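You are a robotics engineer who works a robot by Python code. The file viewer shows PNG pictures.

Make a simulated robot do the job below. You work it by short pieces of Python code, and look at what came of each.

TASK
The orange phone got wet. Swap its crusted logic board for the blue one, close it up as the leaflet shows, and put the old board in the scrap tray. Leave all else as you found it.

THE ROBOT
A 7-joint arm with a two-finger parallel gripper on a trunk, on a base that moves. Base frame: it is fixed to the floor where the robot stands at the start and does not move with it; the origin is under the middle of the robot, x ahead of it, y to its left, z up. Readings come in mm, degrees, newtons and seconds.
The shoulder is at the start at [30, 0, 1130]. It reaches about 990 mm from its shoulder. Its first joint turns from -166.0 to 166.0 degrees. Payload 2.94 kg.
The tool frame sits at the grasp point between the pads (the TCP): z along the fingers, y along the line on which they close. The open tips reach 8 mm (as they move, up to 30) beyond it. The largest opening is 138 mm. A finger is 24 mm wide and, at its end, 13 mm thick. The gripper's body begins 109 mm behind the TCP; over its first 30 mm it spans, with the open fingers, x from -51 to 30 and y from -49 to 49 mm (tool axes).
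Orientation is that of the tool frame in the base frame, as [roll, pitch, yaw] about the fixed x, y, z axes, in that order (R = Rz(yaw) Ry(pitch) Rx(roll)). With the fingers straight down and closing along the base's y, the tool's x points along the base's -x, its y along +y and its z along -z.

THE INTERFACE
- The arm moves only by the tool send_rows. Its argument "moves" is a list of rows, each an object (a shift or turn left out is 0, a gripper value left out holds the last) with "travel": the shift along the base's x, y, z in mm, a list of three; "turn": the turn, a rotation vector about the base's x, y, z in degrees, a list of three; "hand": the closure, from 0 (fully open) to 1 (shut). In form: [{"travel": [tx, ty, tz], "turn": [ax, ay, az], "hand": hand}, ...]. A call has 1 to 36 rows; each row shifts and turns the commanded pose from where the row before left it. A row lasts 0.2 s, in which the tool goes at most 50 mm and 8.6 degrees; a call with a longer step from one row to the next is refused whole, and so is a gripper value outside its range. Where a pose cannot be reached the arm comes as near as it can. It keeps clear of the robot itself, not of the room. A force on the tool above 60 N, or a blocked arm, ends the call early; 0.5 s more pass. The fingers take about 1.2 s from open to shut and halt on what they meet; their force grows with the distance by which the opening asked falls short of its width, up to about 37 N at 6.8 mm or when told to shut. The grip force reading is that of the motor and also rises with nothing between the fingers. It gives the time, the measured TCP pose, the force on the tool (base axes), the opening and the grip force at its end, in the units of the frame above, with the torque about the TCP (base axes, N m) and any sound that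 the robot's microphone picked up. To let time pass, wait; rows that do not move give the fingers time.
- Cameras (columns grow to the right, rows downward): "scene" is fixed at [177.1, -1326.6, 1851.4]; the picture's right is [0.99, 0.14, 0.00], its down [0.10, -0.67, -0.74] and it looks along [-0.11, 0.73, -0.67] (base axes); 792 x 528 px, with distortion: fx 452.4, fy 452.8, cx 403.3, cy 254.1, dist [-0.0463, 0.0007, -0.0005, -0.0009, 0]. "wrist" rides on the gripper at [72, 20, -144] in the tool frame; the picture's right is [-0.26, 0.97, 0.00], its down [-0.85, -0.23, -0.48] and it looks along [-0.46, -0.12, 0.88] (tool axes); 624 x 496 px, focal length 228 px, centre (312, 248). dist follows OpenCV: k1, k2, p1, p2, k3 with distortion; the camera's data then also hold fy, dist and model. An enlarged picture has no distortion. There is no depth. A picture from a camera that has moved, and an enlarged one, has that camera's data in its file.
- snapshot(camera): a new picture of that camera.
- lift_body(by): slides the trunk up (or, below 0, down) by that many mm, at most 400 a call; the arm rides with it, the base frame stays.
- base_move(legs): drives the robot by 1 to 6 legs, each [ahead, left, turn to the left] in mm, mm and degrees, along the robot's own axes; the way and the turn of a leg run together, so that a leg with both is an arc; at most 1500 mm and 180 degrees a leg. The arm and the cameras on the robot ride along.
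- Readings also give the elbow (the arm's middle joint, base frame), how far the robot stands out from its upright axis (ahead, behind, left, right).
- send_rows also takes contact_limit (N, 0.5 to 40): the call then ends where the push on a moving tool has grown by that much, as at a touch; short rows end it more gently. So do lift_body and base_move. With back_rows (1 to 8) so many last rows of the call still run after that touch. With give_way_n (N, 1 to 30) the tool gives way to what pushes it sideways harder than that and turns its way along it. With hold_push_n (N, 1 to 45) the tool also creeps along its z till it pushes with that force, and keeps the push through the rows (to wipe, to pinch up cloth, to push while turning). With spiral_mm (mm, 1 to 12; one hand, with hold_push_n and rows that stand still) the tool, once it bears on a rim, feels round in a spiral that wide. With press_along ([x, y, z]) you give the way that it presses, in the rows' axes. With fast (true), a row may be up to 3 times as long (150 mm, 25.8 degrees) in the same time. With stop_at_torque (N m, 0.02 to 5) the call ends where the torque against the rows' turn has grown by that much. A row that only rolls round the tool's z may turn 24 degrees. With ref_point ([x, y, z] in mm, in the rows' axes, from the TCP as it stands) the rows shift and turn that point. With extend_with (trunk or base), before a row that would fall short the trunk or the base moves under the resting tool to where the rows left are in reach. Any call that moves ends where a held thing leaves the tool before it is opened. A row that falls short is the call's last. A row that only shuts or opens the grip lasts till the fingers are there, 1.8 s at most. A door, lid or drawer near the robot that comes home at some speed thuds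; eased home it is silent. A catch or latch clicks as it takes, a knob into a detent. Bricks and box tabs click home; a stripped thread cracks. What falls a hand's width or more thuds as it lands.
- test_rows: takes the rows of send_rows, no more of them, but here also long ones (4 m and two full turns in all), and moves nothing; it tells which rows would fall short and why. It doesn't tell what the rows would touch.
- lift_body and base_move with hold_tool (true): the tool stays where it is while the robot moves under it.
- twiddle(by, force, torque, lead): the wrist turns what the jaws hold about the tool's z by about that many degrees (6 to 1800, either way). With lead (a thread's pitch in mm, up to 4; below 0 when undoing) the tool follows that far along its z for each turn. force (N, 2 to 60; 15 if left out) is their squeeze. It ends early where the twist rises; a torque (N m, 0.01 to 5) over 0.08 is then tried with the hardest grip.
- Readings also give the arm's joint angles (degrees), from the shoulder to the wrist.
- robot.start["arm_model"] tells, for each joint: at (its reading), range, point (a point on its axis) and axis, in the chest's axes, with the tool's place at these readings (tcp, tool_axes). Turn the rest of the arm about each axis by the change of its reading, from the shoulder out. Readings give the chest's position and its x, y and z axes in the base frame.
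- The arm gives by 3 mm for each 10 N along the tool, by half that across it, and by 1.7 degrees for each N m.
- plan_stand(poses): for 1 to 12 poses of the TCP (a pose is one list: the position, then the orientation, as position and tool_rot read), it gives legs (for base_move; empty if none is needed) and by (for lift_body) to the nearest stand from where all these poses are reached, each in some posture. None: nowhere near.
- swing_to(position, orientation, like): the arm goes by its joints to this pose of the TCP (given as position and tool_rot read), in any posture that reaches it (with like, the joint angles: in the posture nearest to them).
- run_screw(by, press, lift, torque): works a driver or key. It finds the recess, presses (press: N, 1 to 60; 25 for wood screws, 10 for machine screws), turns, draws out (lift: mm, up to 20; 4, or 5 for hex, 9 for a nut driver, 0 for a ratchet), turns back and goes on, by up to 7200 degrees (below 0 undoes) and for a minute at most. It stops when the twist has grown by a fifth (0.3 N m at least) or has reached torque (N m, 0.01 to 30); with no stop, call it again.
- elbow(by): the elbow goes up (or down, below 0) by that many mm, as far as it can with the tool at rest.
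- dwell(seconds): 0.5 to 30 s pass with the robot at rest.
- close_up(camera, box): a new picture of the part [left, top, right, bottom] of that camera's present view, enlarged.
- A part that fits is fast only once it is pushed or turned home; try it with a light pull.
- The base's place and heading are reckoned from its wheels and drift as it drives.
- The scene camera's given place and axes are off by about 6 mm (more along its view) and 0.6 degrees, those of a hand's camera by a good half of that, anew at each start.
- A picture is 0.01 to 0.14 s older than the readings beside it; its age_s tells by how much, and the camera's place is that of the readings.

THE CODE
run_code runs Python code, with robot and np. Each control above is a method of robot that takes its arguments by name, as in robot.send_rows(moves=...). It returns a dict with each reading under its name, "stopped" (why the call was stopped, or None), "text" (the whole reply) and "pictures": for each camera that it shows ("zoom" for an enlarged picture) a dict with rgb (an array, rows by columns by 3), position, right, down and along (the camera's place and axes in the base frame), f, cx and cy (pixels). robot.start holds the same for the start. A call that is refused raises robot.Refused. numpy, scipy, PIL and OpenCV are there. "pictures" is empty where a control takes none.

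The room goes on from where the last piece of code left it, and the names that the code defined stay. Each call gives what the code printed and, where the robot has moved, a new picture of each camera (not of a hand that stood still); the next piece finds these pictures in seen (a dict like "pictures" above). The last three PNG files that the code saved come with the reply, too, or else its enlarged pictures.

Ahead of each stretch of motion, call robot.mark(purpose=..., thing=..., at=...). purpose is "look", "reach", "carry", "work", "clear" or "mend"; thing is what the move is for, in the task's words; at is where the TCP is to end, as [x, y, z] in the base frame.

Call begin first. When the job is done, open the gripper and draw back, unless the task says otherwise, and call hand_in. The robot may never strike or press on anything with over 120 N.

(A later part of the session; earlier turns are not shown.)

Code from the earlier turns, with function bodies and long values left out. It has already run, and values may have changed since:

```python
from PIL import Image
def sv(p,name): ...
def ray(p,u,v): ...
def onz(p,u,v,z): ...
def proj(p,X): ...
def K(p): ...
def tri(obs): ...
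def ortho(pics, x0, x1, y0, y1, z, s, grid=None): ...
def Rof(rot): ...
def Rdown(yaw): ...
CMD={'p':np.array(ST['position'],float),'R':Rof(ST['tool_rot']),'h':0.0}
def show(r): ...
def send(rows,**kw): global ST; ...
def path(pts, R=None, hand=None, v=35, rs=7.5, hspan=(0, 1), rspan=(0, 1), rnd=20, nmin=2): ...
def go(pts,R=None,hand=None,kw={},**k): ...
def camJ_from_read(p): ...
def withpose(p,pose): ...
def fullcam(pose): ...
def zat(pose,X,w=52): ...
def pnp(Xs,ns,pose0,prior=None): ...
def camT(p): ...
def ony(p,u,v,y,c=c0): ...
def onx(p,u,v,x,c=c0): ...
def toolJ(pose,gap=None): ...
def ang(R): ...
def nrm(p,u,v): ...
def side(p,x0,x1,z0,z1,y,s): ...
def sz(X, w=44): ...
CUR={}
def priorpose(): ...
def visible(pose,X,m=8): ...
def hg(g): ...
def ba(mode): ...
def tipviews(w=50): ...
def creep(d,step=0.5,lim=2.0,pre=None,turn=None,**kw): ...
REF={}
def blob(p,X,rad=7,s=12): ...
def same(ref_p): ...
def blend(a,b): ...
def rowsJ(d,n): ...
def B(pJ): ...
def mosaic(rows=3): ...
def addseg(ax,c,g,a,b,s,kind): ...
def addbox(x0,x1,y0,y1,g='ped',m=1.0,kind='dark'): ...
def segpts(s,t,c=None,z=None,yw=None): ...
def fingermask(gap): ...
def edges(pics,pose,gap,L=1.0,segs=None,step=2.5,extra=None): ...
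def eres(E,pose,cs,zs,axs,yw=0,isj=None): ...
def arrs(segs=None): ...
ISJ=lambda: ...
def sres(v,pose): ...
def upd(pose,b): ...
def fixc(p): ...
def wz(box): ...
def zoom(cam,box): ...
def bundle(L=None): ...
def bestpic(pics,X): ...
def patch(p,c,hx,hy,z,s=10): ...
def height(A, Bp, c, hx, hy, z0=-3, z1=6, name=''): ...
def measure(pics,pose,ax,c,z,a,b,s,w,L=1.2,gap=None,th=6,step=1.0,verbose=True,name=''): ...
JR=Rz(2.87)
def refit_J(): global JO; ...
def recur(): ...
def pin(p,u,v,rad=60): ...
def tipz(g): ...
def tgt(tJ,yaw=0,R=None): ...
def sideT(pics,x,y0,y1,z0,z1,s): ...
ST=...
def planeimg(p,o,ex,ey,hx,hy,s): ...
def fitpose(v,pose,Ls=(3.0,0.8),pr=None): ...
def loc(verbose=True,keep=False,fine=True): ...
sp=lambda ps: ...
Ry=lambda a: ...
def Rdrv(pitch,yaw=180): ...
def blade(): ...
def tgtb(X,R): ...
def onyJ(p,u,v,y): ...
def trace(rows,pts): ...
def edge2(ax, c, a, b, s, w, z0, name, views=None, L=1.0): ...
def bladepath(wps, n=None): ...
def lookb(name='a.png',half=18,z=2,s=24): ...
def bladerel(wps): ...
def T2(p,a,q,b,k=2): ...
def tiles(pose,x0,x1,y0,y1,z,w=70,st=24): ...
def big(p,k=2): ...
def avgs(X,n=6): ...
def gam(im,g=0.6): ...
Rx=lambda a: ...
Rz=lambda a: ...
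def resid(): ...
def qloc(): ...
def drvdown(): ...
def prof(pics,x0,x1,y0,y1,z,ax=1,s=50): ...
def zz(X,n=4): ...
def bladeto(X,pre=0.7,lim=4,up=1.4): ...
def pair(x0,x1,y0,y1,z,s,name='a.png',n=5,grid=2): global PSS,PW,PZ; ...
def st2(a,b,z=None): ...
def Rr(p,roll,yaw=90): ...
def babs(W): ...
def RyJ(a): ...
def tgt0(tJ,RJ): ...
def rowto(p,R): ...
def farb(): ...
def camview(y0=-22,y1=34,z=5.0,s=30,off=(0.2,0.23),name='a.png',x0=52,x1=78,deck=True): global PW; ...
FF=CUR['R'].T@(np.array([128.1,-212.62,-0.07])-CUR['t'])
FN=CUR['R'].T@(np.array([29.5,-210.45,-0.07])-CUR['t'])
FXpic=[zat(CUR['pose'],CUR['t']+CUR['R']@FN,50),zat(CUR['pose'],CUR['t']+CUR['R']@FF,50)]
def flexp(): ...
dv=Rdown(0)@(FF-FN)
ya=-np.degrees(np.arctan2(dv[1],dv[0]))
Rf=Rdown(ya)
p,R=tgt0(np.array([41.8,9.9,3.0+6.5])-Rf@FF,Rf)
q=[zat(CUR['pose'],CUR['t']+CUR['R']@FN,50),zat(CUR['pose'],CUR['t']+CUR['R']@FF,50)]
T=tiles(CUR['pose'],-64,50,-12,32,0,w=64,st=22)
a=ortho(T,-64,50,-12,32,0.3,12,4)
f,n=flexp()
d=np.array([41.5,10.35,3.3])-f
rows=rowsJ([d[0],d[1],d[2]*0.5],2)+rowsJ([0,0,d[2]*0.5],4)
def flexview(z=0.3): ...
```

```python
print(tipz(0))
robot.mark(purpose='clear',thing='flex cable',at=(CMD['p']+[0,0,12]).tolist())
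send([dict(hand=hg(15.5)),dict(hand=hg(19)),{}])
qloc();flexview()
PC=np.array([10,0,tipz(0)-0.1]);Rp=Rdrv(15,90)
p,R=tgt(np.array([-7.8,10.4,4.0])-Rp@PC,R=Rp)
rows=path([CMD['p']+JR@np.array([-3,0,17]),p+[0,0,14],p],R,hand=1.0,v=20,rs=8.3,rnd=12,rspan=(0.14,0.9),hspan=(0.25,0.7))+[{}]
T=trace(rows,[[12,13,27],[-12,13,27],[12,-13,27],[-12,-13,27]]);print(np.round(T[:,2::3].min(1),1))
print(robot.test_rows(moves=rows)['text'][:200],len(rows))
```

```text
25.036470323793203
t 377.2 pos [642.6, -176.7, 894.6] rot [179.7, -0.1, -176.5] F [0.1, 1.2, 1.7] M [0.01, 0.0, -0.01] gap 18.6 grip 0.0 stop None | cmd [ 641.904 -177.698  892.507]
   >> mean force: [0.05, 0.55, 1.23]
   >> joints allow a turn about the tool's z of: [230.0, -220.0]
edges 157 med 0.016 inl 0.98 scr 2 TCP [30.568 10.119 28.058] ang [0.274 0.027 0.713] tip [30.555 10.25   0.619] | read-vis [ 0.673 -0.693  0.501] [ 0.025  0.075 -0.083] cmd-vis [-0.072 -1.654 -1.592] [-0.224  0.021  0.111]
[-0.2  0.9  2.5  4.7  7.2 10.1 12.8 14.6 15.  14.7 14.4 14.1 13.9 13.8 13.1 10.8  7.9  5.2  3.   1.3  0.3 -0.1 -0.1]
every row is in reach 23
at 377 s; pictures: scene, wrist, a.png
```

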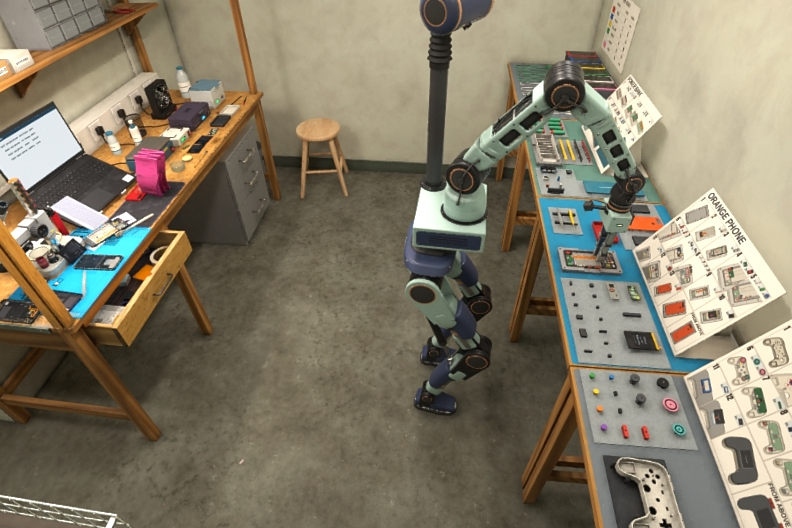

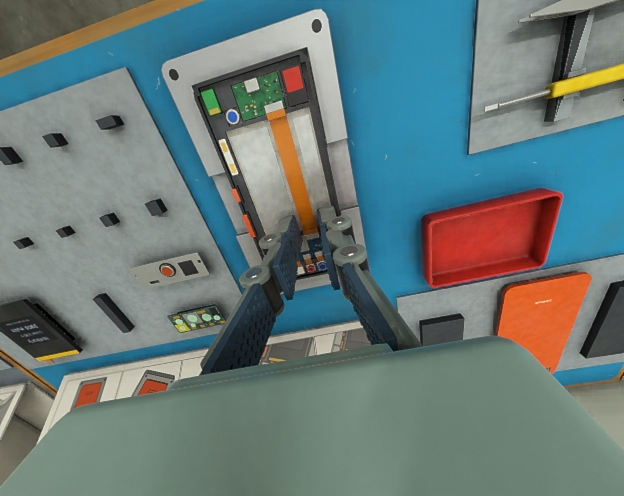

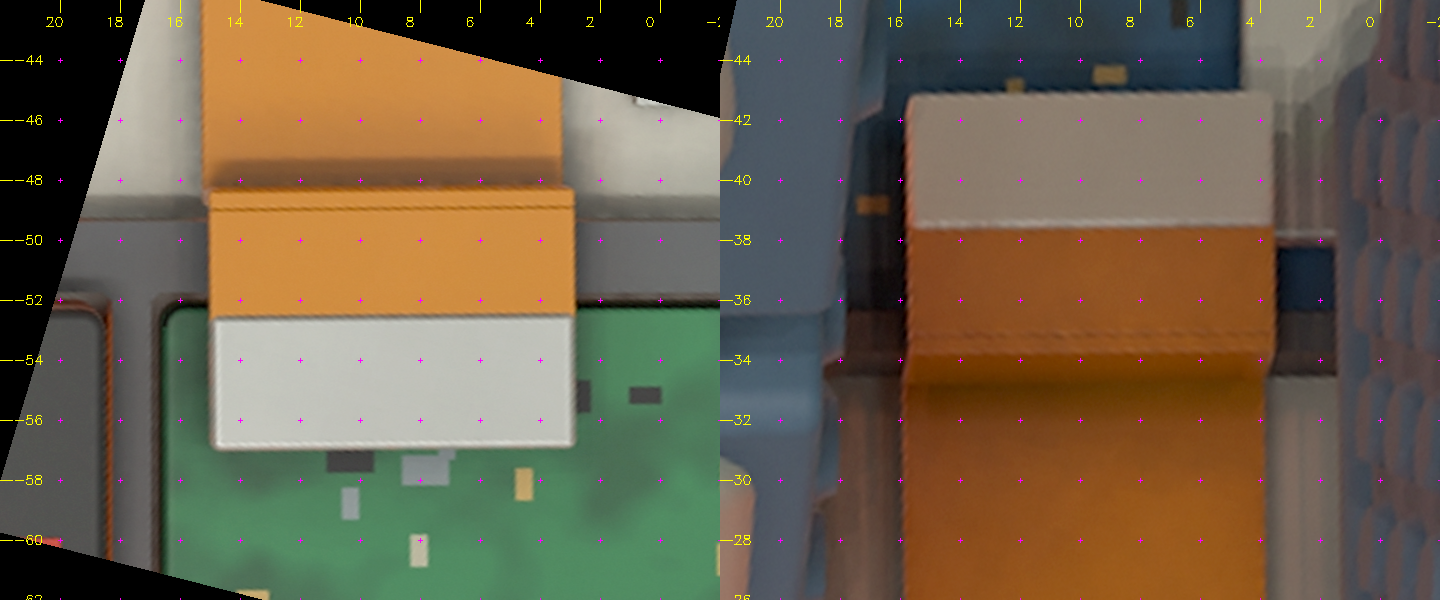

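```python
p,R=tgt(np.array([-7.8,9.7,4.0])-Rp@PC,R=Rp)
rows=path([CMD['p']+JR@np.array([-3,0,17]),p+[0,0,14],p],R,hand=1.0,v=20,rs=8.3,rnd=12,rspan=(0.14,0.9),hspan=(0.25,0.7))+[{},{}]
robot.mark(purpose='reach',thing='flex cable',at=p.tolist())
send(rows)
qloc();print(CUR['t']+CUR['R']@PC)
q=sz([-8,10,0],50);sv(q,'b.png')
flexview()
```

```text
t 382.4 pos [603.4, -175.7, 895.0] rot [179.6, 15.1, -87.6] F [0.2, 0.7, 0.4] M [0.02, 0.04, 0.0] gap 0.0 grip 29.0 stop None | cmd [ 603.445 -176.836  895.123]
   >> mean force: [-0.04, -0.11, -0.06]
   >> joints allow a turn about the tool's z of: [330.0, -120.0]
edges 89 med 0.044 inl 0.83 scr 4 TCP [-8.023 13.314 29.179] ang [ 12.104 -11.485  89.114] tip [-8.175 19.81   5.   ] | read-vis [ 0.164 -0.926 -0.219] [ 0.064 -0.046 -0.099] cmd-vis [ 0.151 -2.063 -0.095] [ 0.012 -0.382  0.097]
[-8.239 10.127  2.502]
at 382 s; pictures: scene, wrist, b.png, a.png
```

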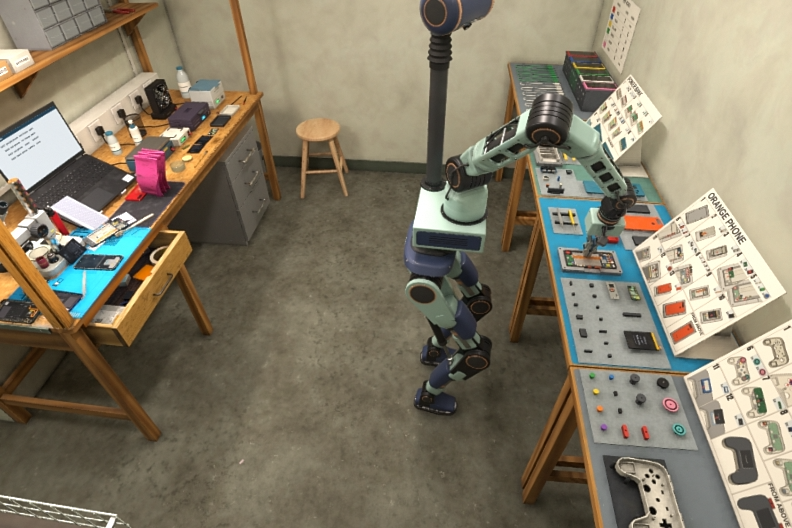

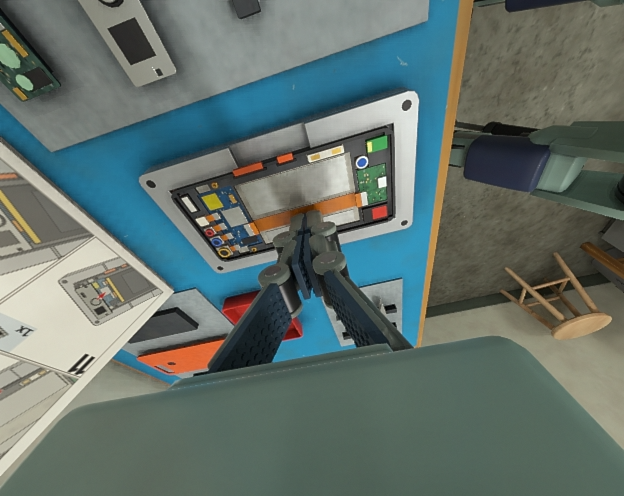

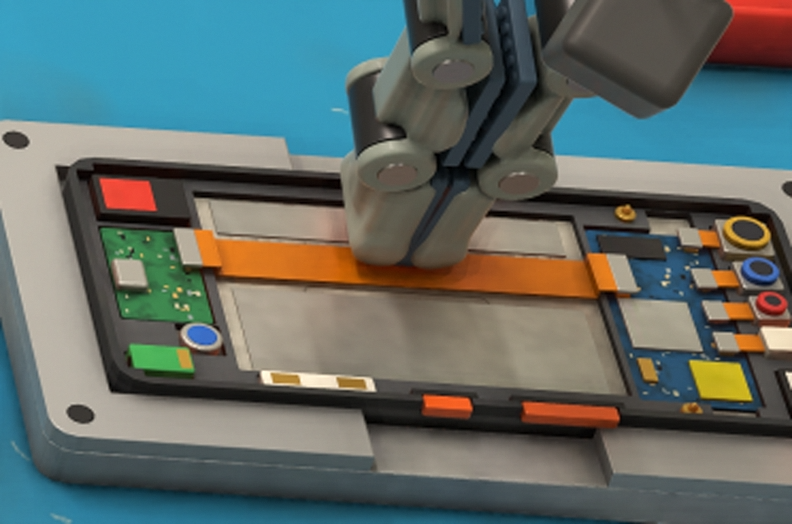

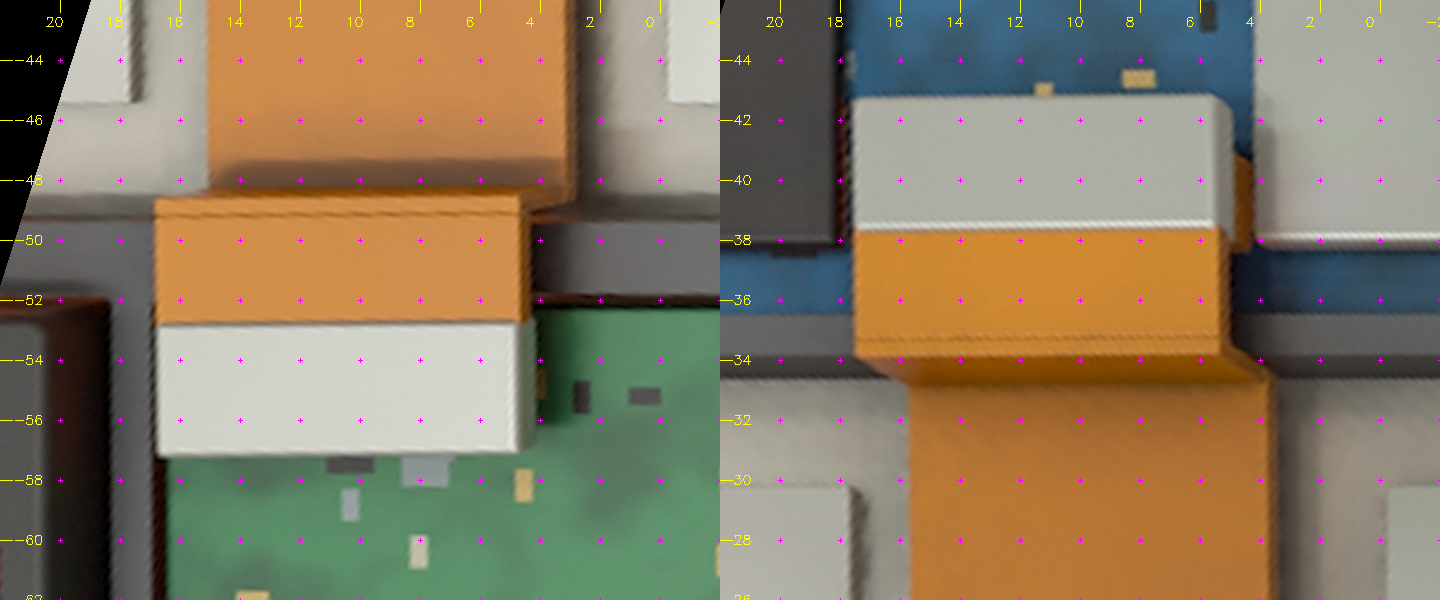

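```python
robot.mark(purpose='work',thing='flex cable',at=(CMD['p']-[0,0,4]).tolist())
def press(d,lim,n):
    r=send(rowsJ([0,0,-d],n)+[{},{}],contact_limit=lim)
    if r['stopped']: CMD['R']=Rof(ST['tool_rot'])
    return r
press(8.5,12,12)
qloc();print(CUR['t']+CUR['R']@PC)
flexview()
```

```text
t 385.6 pos [604.6, -175.8, 892.3] rot [179.7, 15.0, -87.5] F [0.3, -0.5, 3.0] M [0.0, -0.03, 0.02] gap 0.0 grip 30.5 stop stopped in row 14: the force on the tool changed by as much as was asked; the commanded pose now lies on the row's line, as far along as the tool got | cmd [ 604.6 -175.8  892.3]
   >> mean force: [-0.59, 1.03, 13.17]
   >> joints allow a turn about the tool's z of: [330.0, -120.0]
   >> heard: snap
   >> stopped in row 14: the force on the tool changed by as much as was asked; the commanded pose now lies on the row's line, as far along as the tool got
edges 87 med 0.036 inl 0.84 scr 3 TCP [-7.766 12.992 26.207] ang [ 11.99  -11.55   89.105] tip [-7.868 19.474  2.024] | read-vis [ 1.1   -0.764  0.053] [-0.005 -0.031  0.002] cmd-vis [ 1.1   -0.764  0.053] [-0.005 -0.031  0.002]
[-7.931  9.79  -0.468]
at 386 s; pictures: scene, wrist, a.png
```

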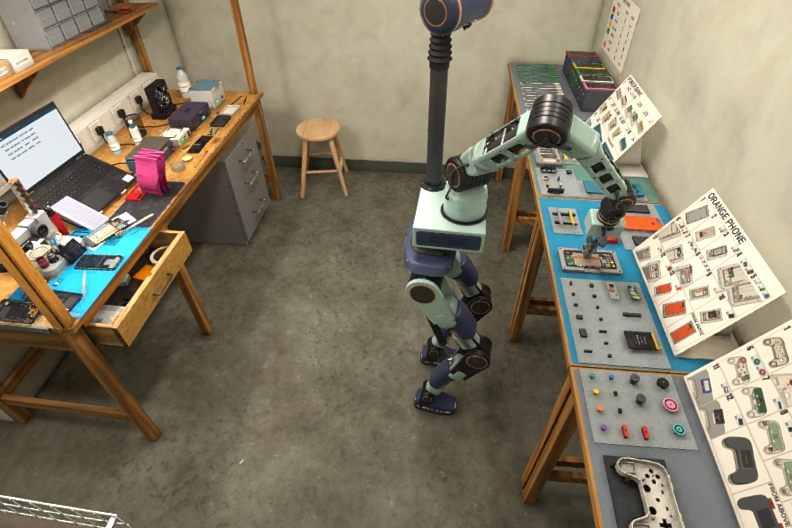

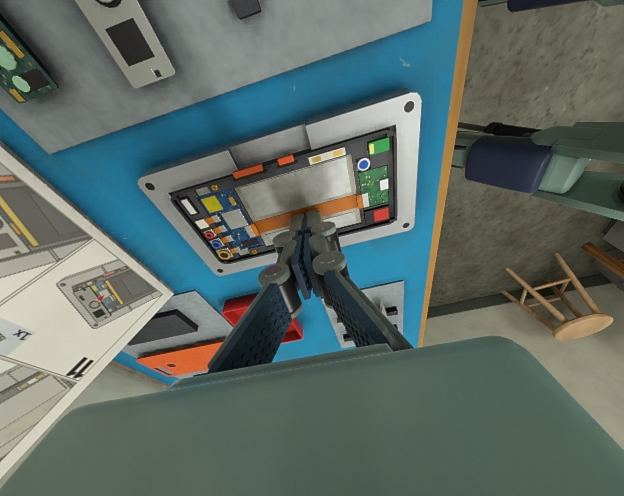

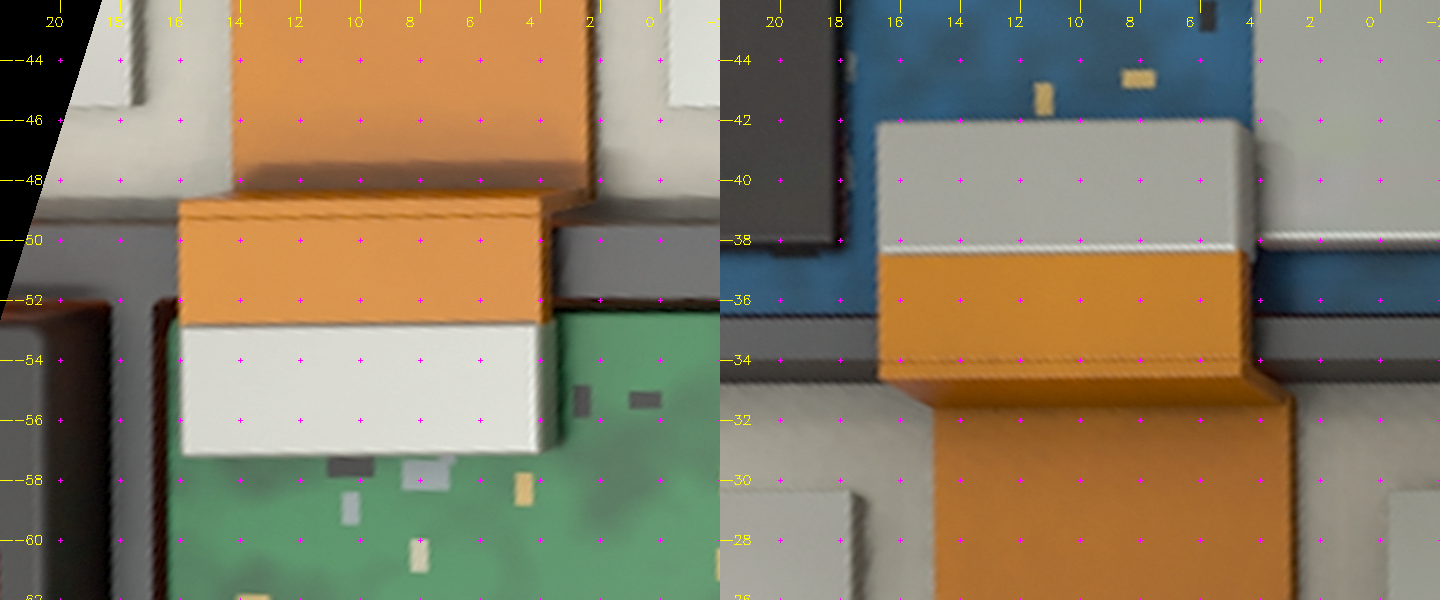

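```python
Rb=Rdown(90);tB=np.array([77.3,-310.2,22.4])
p,R=tgt0(tB+[0,0,8],Rb)
rows=path([CMD['p']+[0,0,40],p+[0,10,34],p],R,hand=hg(91),v=42,rnd=36,rspan=(0.15,0.8),hspan=(0.15,0.75))+[{},{}]
print(robot.test_rows(moves=rows)['text'][:200],len(rows))
robot.mark(purpose='reach',thing='battery',at=(p-[0,0,8]).tolist())
send(rows)
qloc()
T=tiles(CUR['pose'],28,134,-346,-274,-0.4,w=80,st=26)
a=ortho(T,28,134,-346,-274,-0.4,10,4);Image.fromarray(gam(a,0.7)).save('a.png');print(CUR['pose'][0])
print({k:v for k,v in REF['batt'].items() if k not in('pics','pose','pic')}.keys())
```

```text
every row is in reach 16
t 388.9 pos [702.5, -494.6, 892.5] rot [179.9, 0.0, -87.3] F [0.2, -0.9, -0.7] M [0.0, -0.01, -0.02] gap 91.0 grip 0.2 stop None | cmd [ 704.265 -494.838  895.44 ]
   >> mean force: [-0.03, -0.4, -0.22]
   >> joints allow a turn about the tool's z of: [330.0, -80.0]
edges 81 med 0.013 inl 1.00 scr 0 TCP [  76.473 -310.689   27.715] ang [ 0.149  0.082 89.761] tip [  76.413 -310.672    4.358] | read-vis [-1.324 -0.385 -1.255] [-0.042 -0.047  0.069] cmd-vis [ 0.427 -0.711  1.685] [ 0.007 -0.097  0.069]
[  55.527 -379.165  172.493]
dict_keys(['put'])
at 389 s; pictures: scene, wrist, a.png
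```

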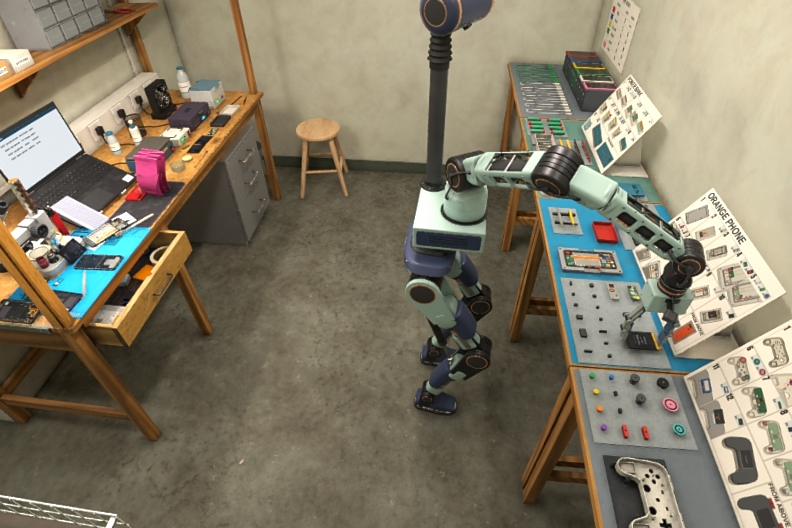

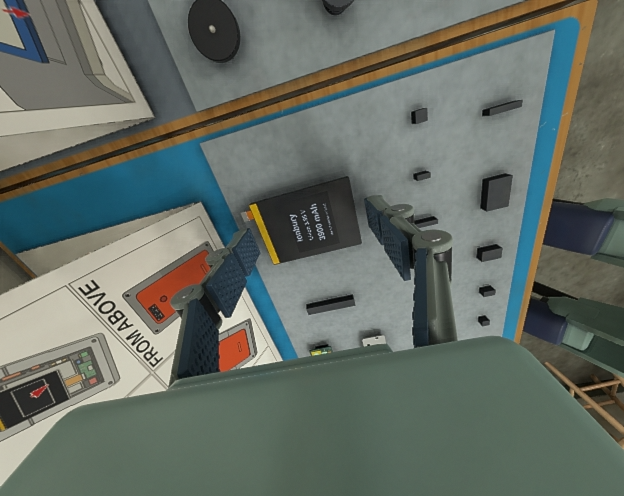

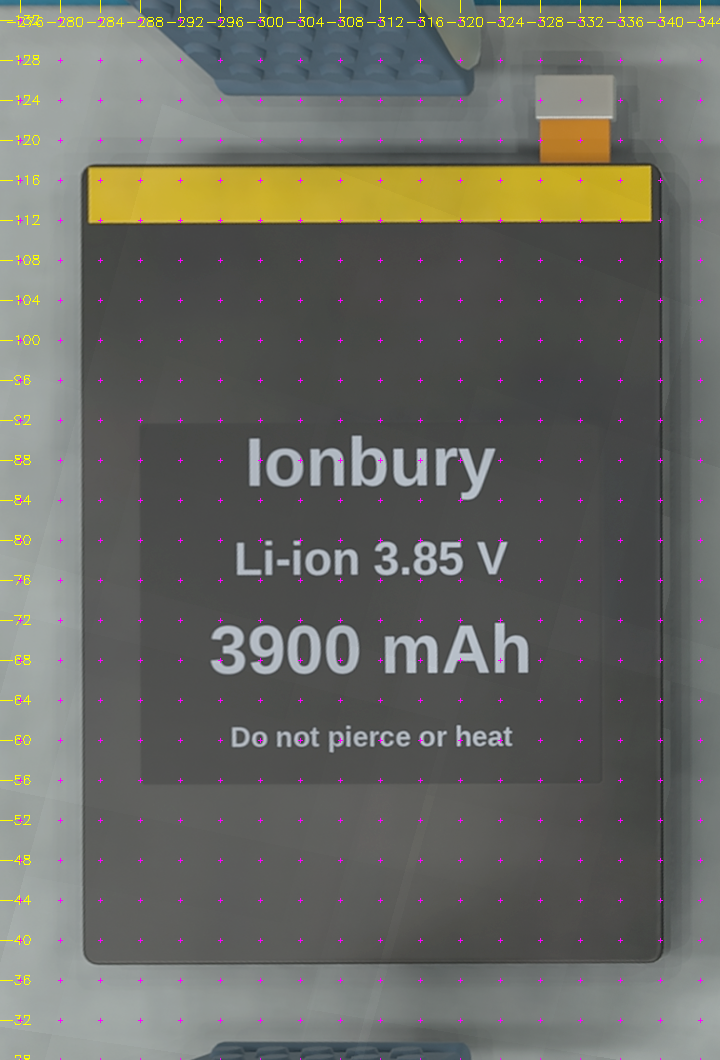

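```python
p,R=tgt([77.6,-310.9,22.3],90.1)
send(path([p],R,v=3,nmin=3)+[{},{}],contact_limit=4)
qloc();print(CUR['t'][2]-tipz(80))
```

```text
t 390.1 pos [704.7, -494.4, 888.1] rot [179.9, 0.0, -87.3] F [0.0, -0.3, -0.5] M [0.02, 0.01, -0.02] gap 91.0 grip 0.1 stop None | cmd [ 705.401 -494.992  890.026]
   >> mean force: [0.08, 0.05, 0.01]
   >> joints allow a turn about the tool's z of: [330.0, -80.0]
edges 78 med 0.013 inl 1.00 scr 0 TCP [  77.604 -310.725   23.261] ang [ 0.126  0.089 89.749] tip [  77.549 -310.715   -0.096] | read-vis [-0.248 -0.26  -1.201] [-0.023 -0.037  0.081] cmd-vis [ 0.422 -0.887  0.724] [ 0.026 -0.087  0.181]
-2.14139856282695
at 390 s; pictures: scene, wrist, 2790_zoom.png, 2791_zoom.png, 2792_zoom.png
```

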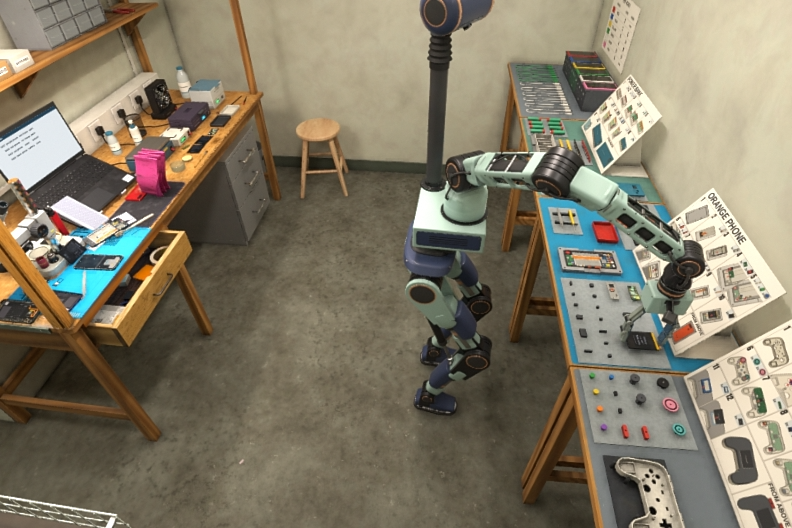

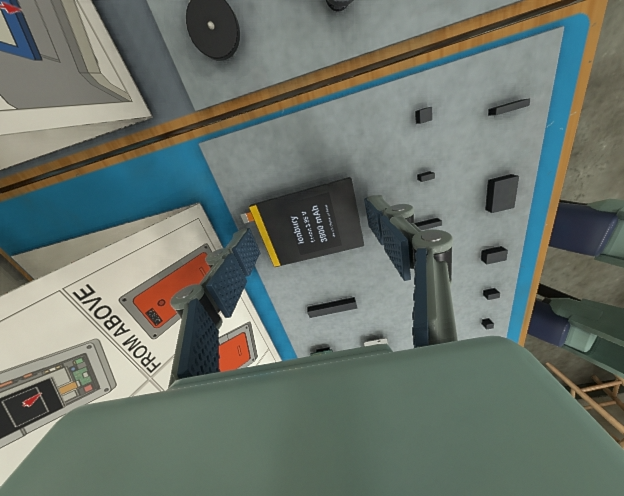

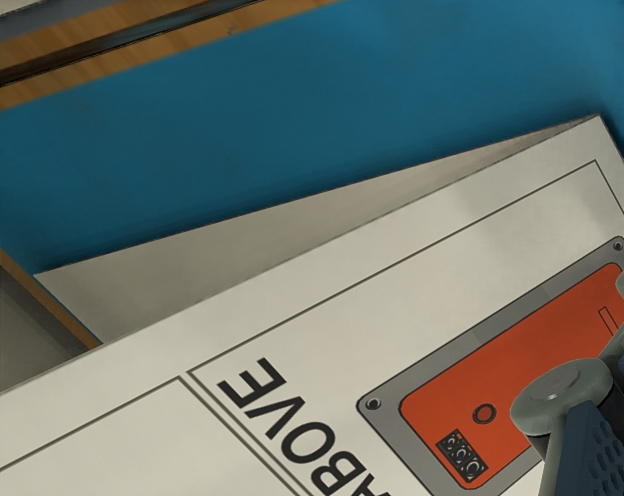

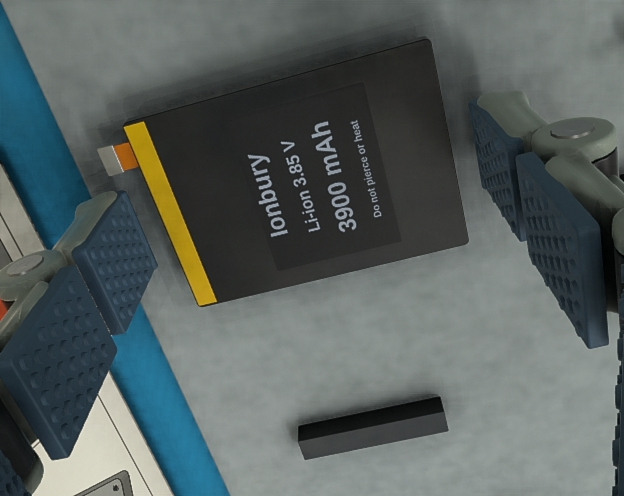

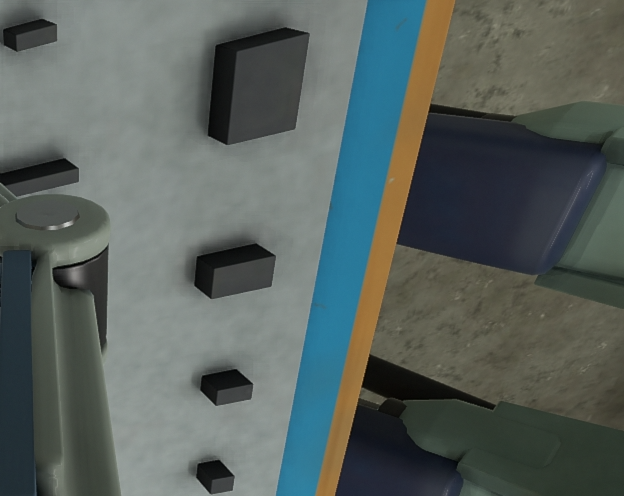

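```python
send(rowsJ([0,0,-1.2],2)+[{}])
qloc();ov=-0.4-(CUR['t'][2]-tipz(80));print('overlap',ov)
if ov>2.3:
    send([dict(hand=hg(g)) for g in (87,83.5,80,76)]+[{},{}])
    qloc();print(-0.4-(CUR['t'][2]-tipz(80)))
T=tiles(CUR['pose'],28,134,-346,-274,-0.4,w=80,st=26)
a=ortho(T,28,134,-346,-274,-0.4,10,4);Image.fromarray(gam(a,0.7)).save('a.png')
```

```text
t 390.8 pos [704.1, -495.1, 887.5] rot [179.9, 0.0, -87.3] F [-0.6, -0.9, 0.3] M [0.0, 0.01, -0.01] gap 91.0 grip 0.1 stop None | cmd [ 705.401 -494.992  888.826]
   >> joints allow a turn about the tool's z of: [330.0, -80.0]
edges 77 med 0.014 inl 1.00 scr 0 TCP [  77.683 -311.226   21.86 ] ang [ 0.143  0.08  89.742] tip [  77.625 -311.21    -1.496] | read-vis [-0.961 -0.427 -0.401] [-0.04  -0.042  0.088] cmd-vis [ 0.344 -0.385  0.925] [ 0.01  -0.092  0.188]
overlap 3.1417627893102833
t 392.4 pos [704.1, -495.2, 887.6] rot [179.8, 0.0, -87.3] F [0.5, -0.3, 0.6] M [-0.02, 0.02, 0.01] gap 79.8 grip 16.9 stop None | cmd [ 705.401 -494.992  888.826]
   >> mean force: [0.07, 0.22, 0.14]
   >> joints allow a turn about the tool's z of: [330.0, -80.0]
edges 75 med 0.016 inl 1.00 scr 0 TCP [  77.725 -311.244   21.976] ang [ 0.168  0.12  89.746] tip [  77.643 -311.23    -3.458] | read-vis [-1.008 -0.51  -0.416] [-0.03   0.017  0.084] cmd-vis [ 0.302 -0.367  0.809] [ 0.019 -0.133  0.184]
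3.0261209803764104
at 392 s; pictures: scene, wrist, a.png
```

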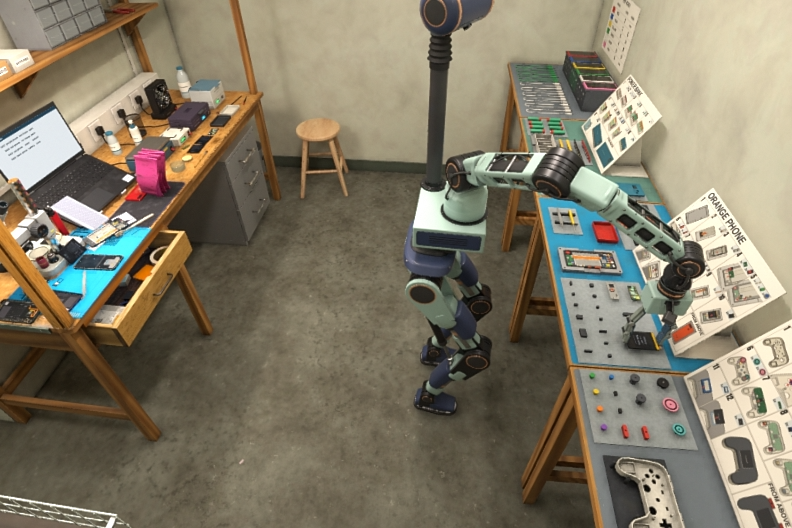

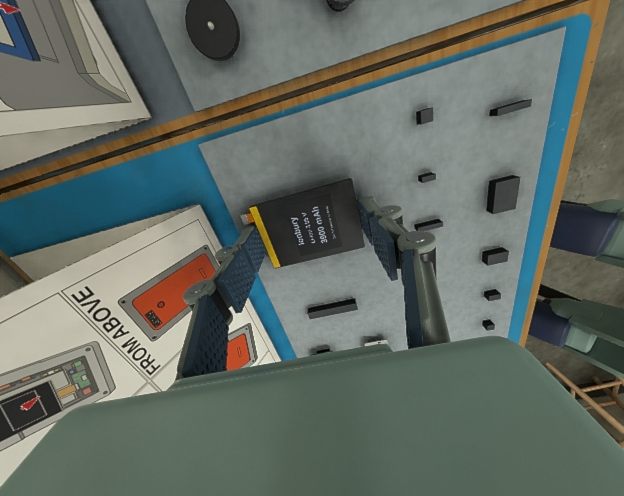

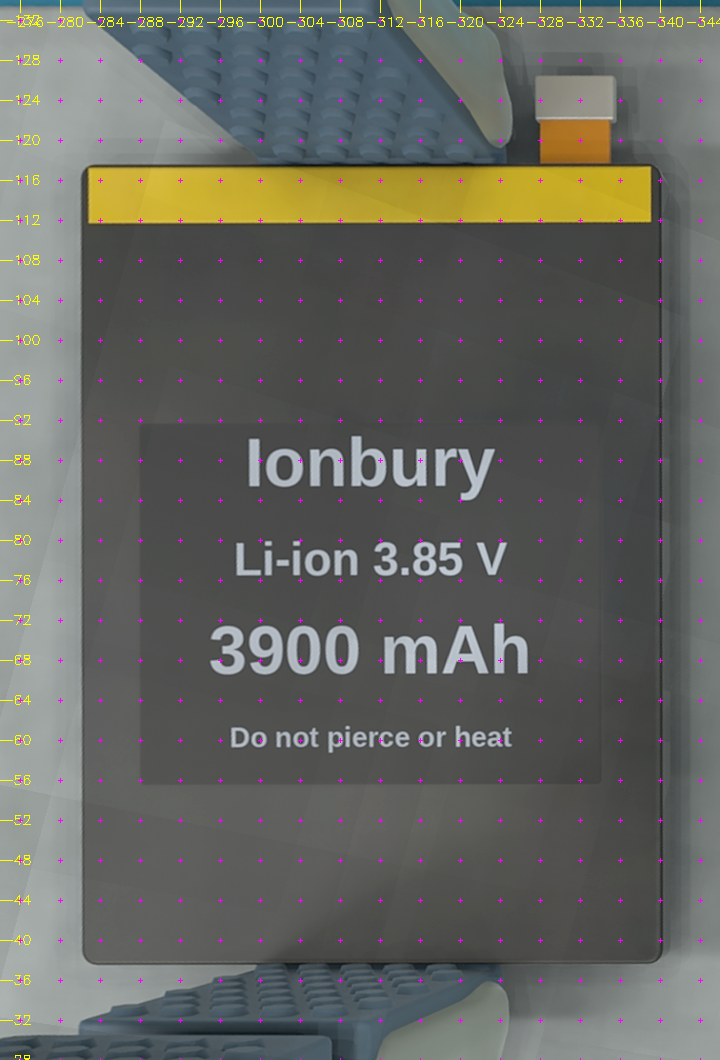

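```python
BT=CUR['R'].T@(np.array([77.6,-311.1,-0.4])-CUR['t']);BX=CUR['R'].T@np.array([1,0.0012,0]);BY=CUR['R'].T@np.array([-0.0012,1,0]);print(BT,BX)
def batp():
    c=CUR['t']+CUR['R']@BT;x=CUR['R']@BX;y=CUR['R']@BY
    return c,'yaw %.2f zx %.2f zy %.2f'%(np.degrees(np.arctan2(x[1],x[0])),40*x[2],29*y[2])
Rb=np.c_[BX,BY,np.cross(BX,BY)].T
p,R=tgt0(np.array([-7.8,1.6,12])-Rb@BT,Rb)
rows=path([CMD['p']+[0,0,36],p+[0,0,22],p],R,v=36,rnd=26)+[{},{}]
robot.mark(purpose='carry',thing='battery',at=(p-[0,0,7.5]).tolist())
send(rows)
qloc();print(batp())
T=tiles(CUR['pose'],-62,48,-40,40,3,w=70,st=24)
a=ortho(T,-62,48,-40,40,0.3,11,4);b=ortho(T,-62,48,-40,40,batp()[0][2],11,4);Image.fromarray(gam(np.hstack([a,b]),0.6)).save('a.png');print(CUR['pose'][0])
```

```text
[-0.131  0.054 22.376] [-0.006 -1.    -0.003]
t 396.1 pos [602.4, -187.8, 898.0] rot [179.9, 0.0, -87.3] F [0.2, 0.0, 0.5] M [0.0, 0.0, -0.02] gap 79.8 grip 16.4 stop None | cmd [ 603.791 -187.827  899.416]
   >> mean force: [0.4, 0.0, -0.42]
   >> joints allow a turn about the tool's z of: [320.0, -130.0]
edges 74 med 0.021 inl 0.95 scr 2 TCP [-9.367  0.429 31.619] ang [ 0.107  0.128 89.752] tip [-9.433  0.423  6.185] | read-vis [-0.097 -0.076  0.34 ] [ 0.014 -0.05   0.078] cmd-vis [ 1.291 -0.173  1.757] [ 0.094  0.084 -0.245]
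(array([-9.478,  0.555,  9.243]), 'yaw 0.08 zx 0.02 zy -0.02')
[-30.317 -67.902 176.465]
at 396 s; pictures: scene, wrist, a.png
```

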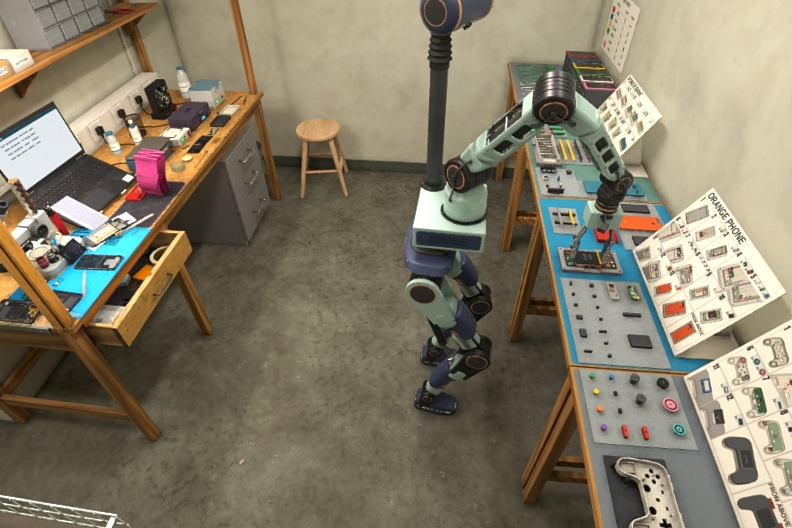

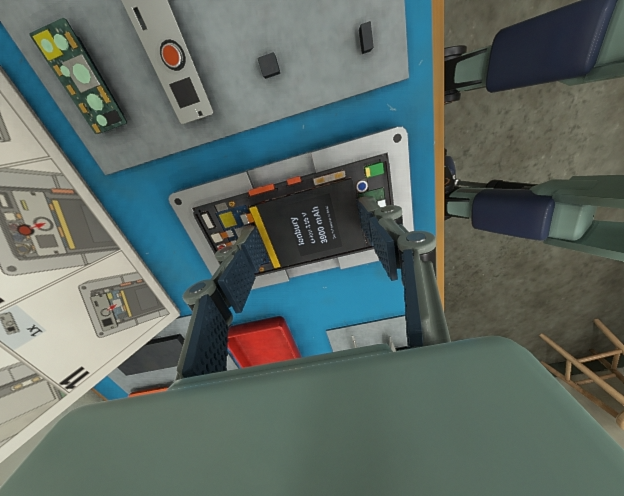

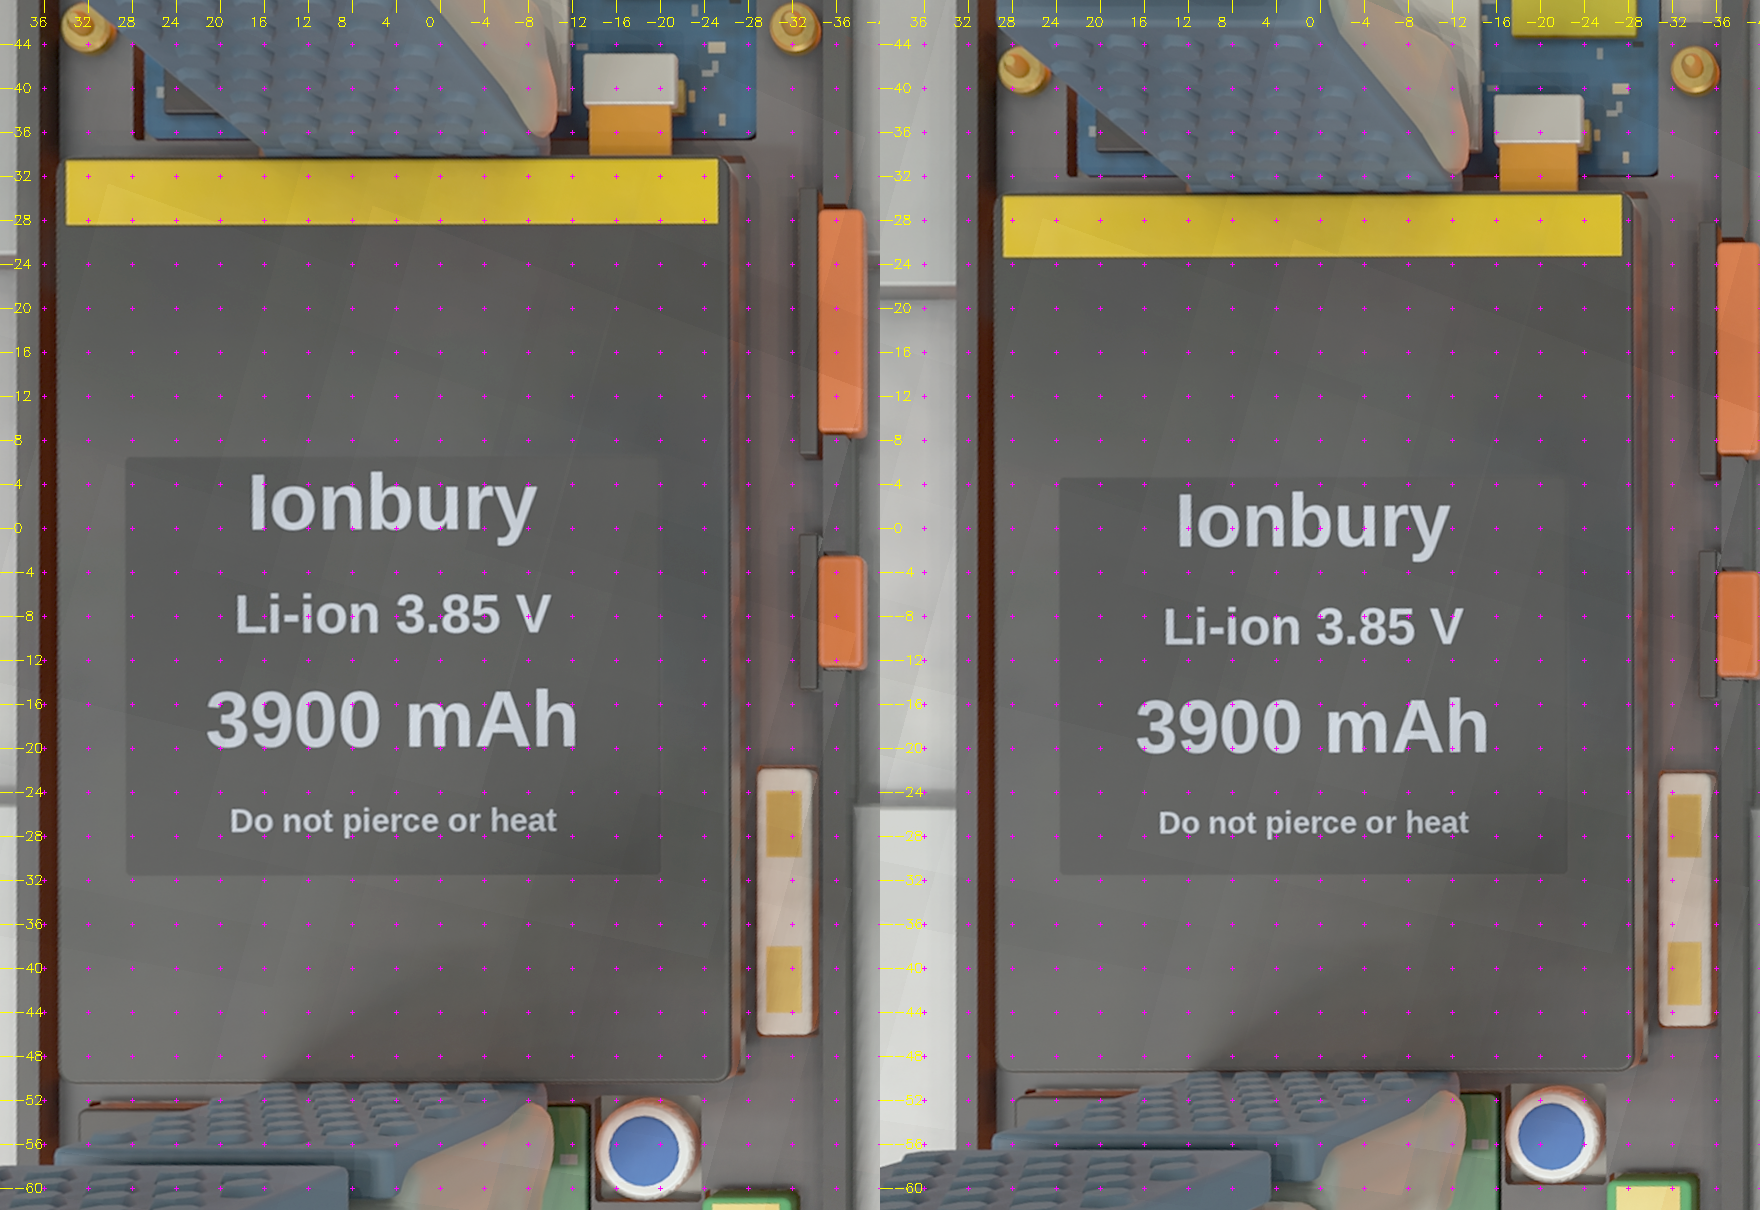

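```python
d=np.array([-7.8,1.55,5.0])-batp()[0]
send(rowsJ([d[0],d[1],d[2]*0.45],2)+rowsJ([0,0,d[2]*0.55],3)+[{},{}],contact_limit=4)
qloc();print(batp())
def batview(z2=None):
    T=tiles(CUR['pose'],-62,48,-40,40,3,w=70,st=24)
    a=ortho(T,-62,48,-40,40,0.3,11,4);b=ortho(T,-62,48,-40,40,z2 or batp()[0][2],11,4);Image.fromarray(gam(np.hstack([a,b]),0.6)).save('a.png')
batview()
```

```text
t 397.7 pos [604.9, -187.8, 893.8] rot [179.9, 0.0, -87.3] F [0.3, -0.9, -0.7] M [-0.01, -0.03, -0.04] gap 79.8 grip 16.6 stop None | cmd [ 605.418 -186.75   895.173]
   >> mean force: [0.61, -0.33, -0.26]
   >> joints allow a turn about the tool's z of: [320.0, -130.0]
edges 65 med 0.015 inl 0.94 scr 2 TCP [-7.608  1.804 28.055] ang [ 0.099  0.115 89.765] tip [-7.668  1.8    2.621] | read-vis [ 0.641 -1.577 -0.295] [ 0.01  -0.036  0.065] cmd-vis [ 1.211 -0.554  1.078] [ 0.091  0.097 -0.258]
(array([-7.714,  1.932,  5.678]), 'yaw 0.09 zx 0.03 zy -0.02')
at 398 s; pictures: scene, wrist, a.png
```

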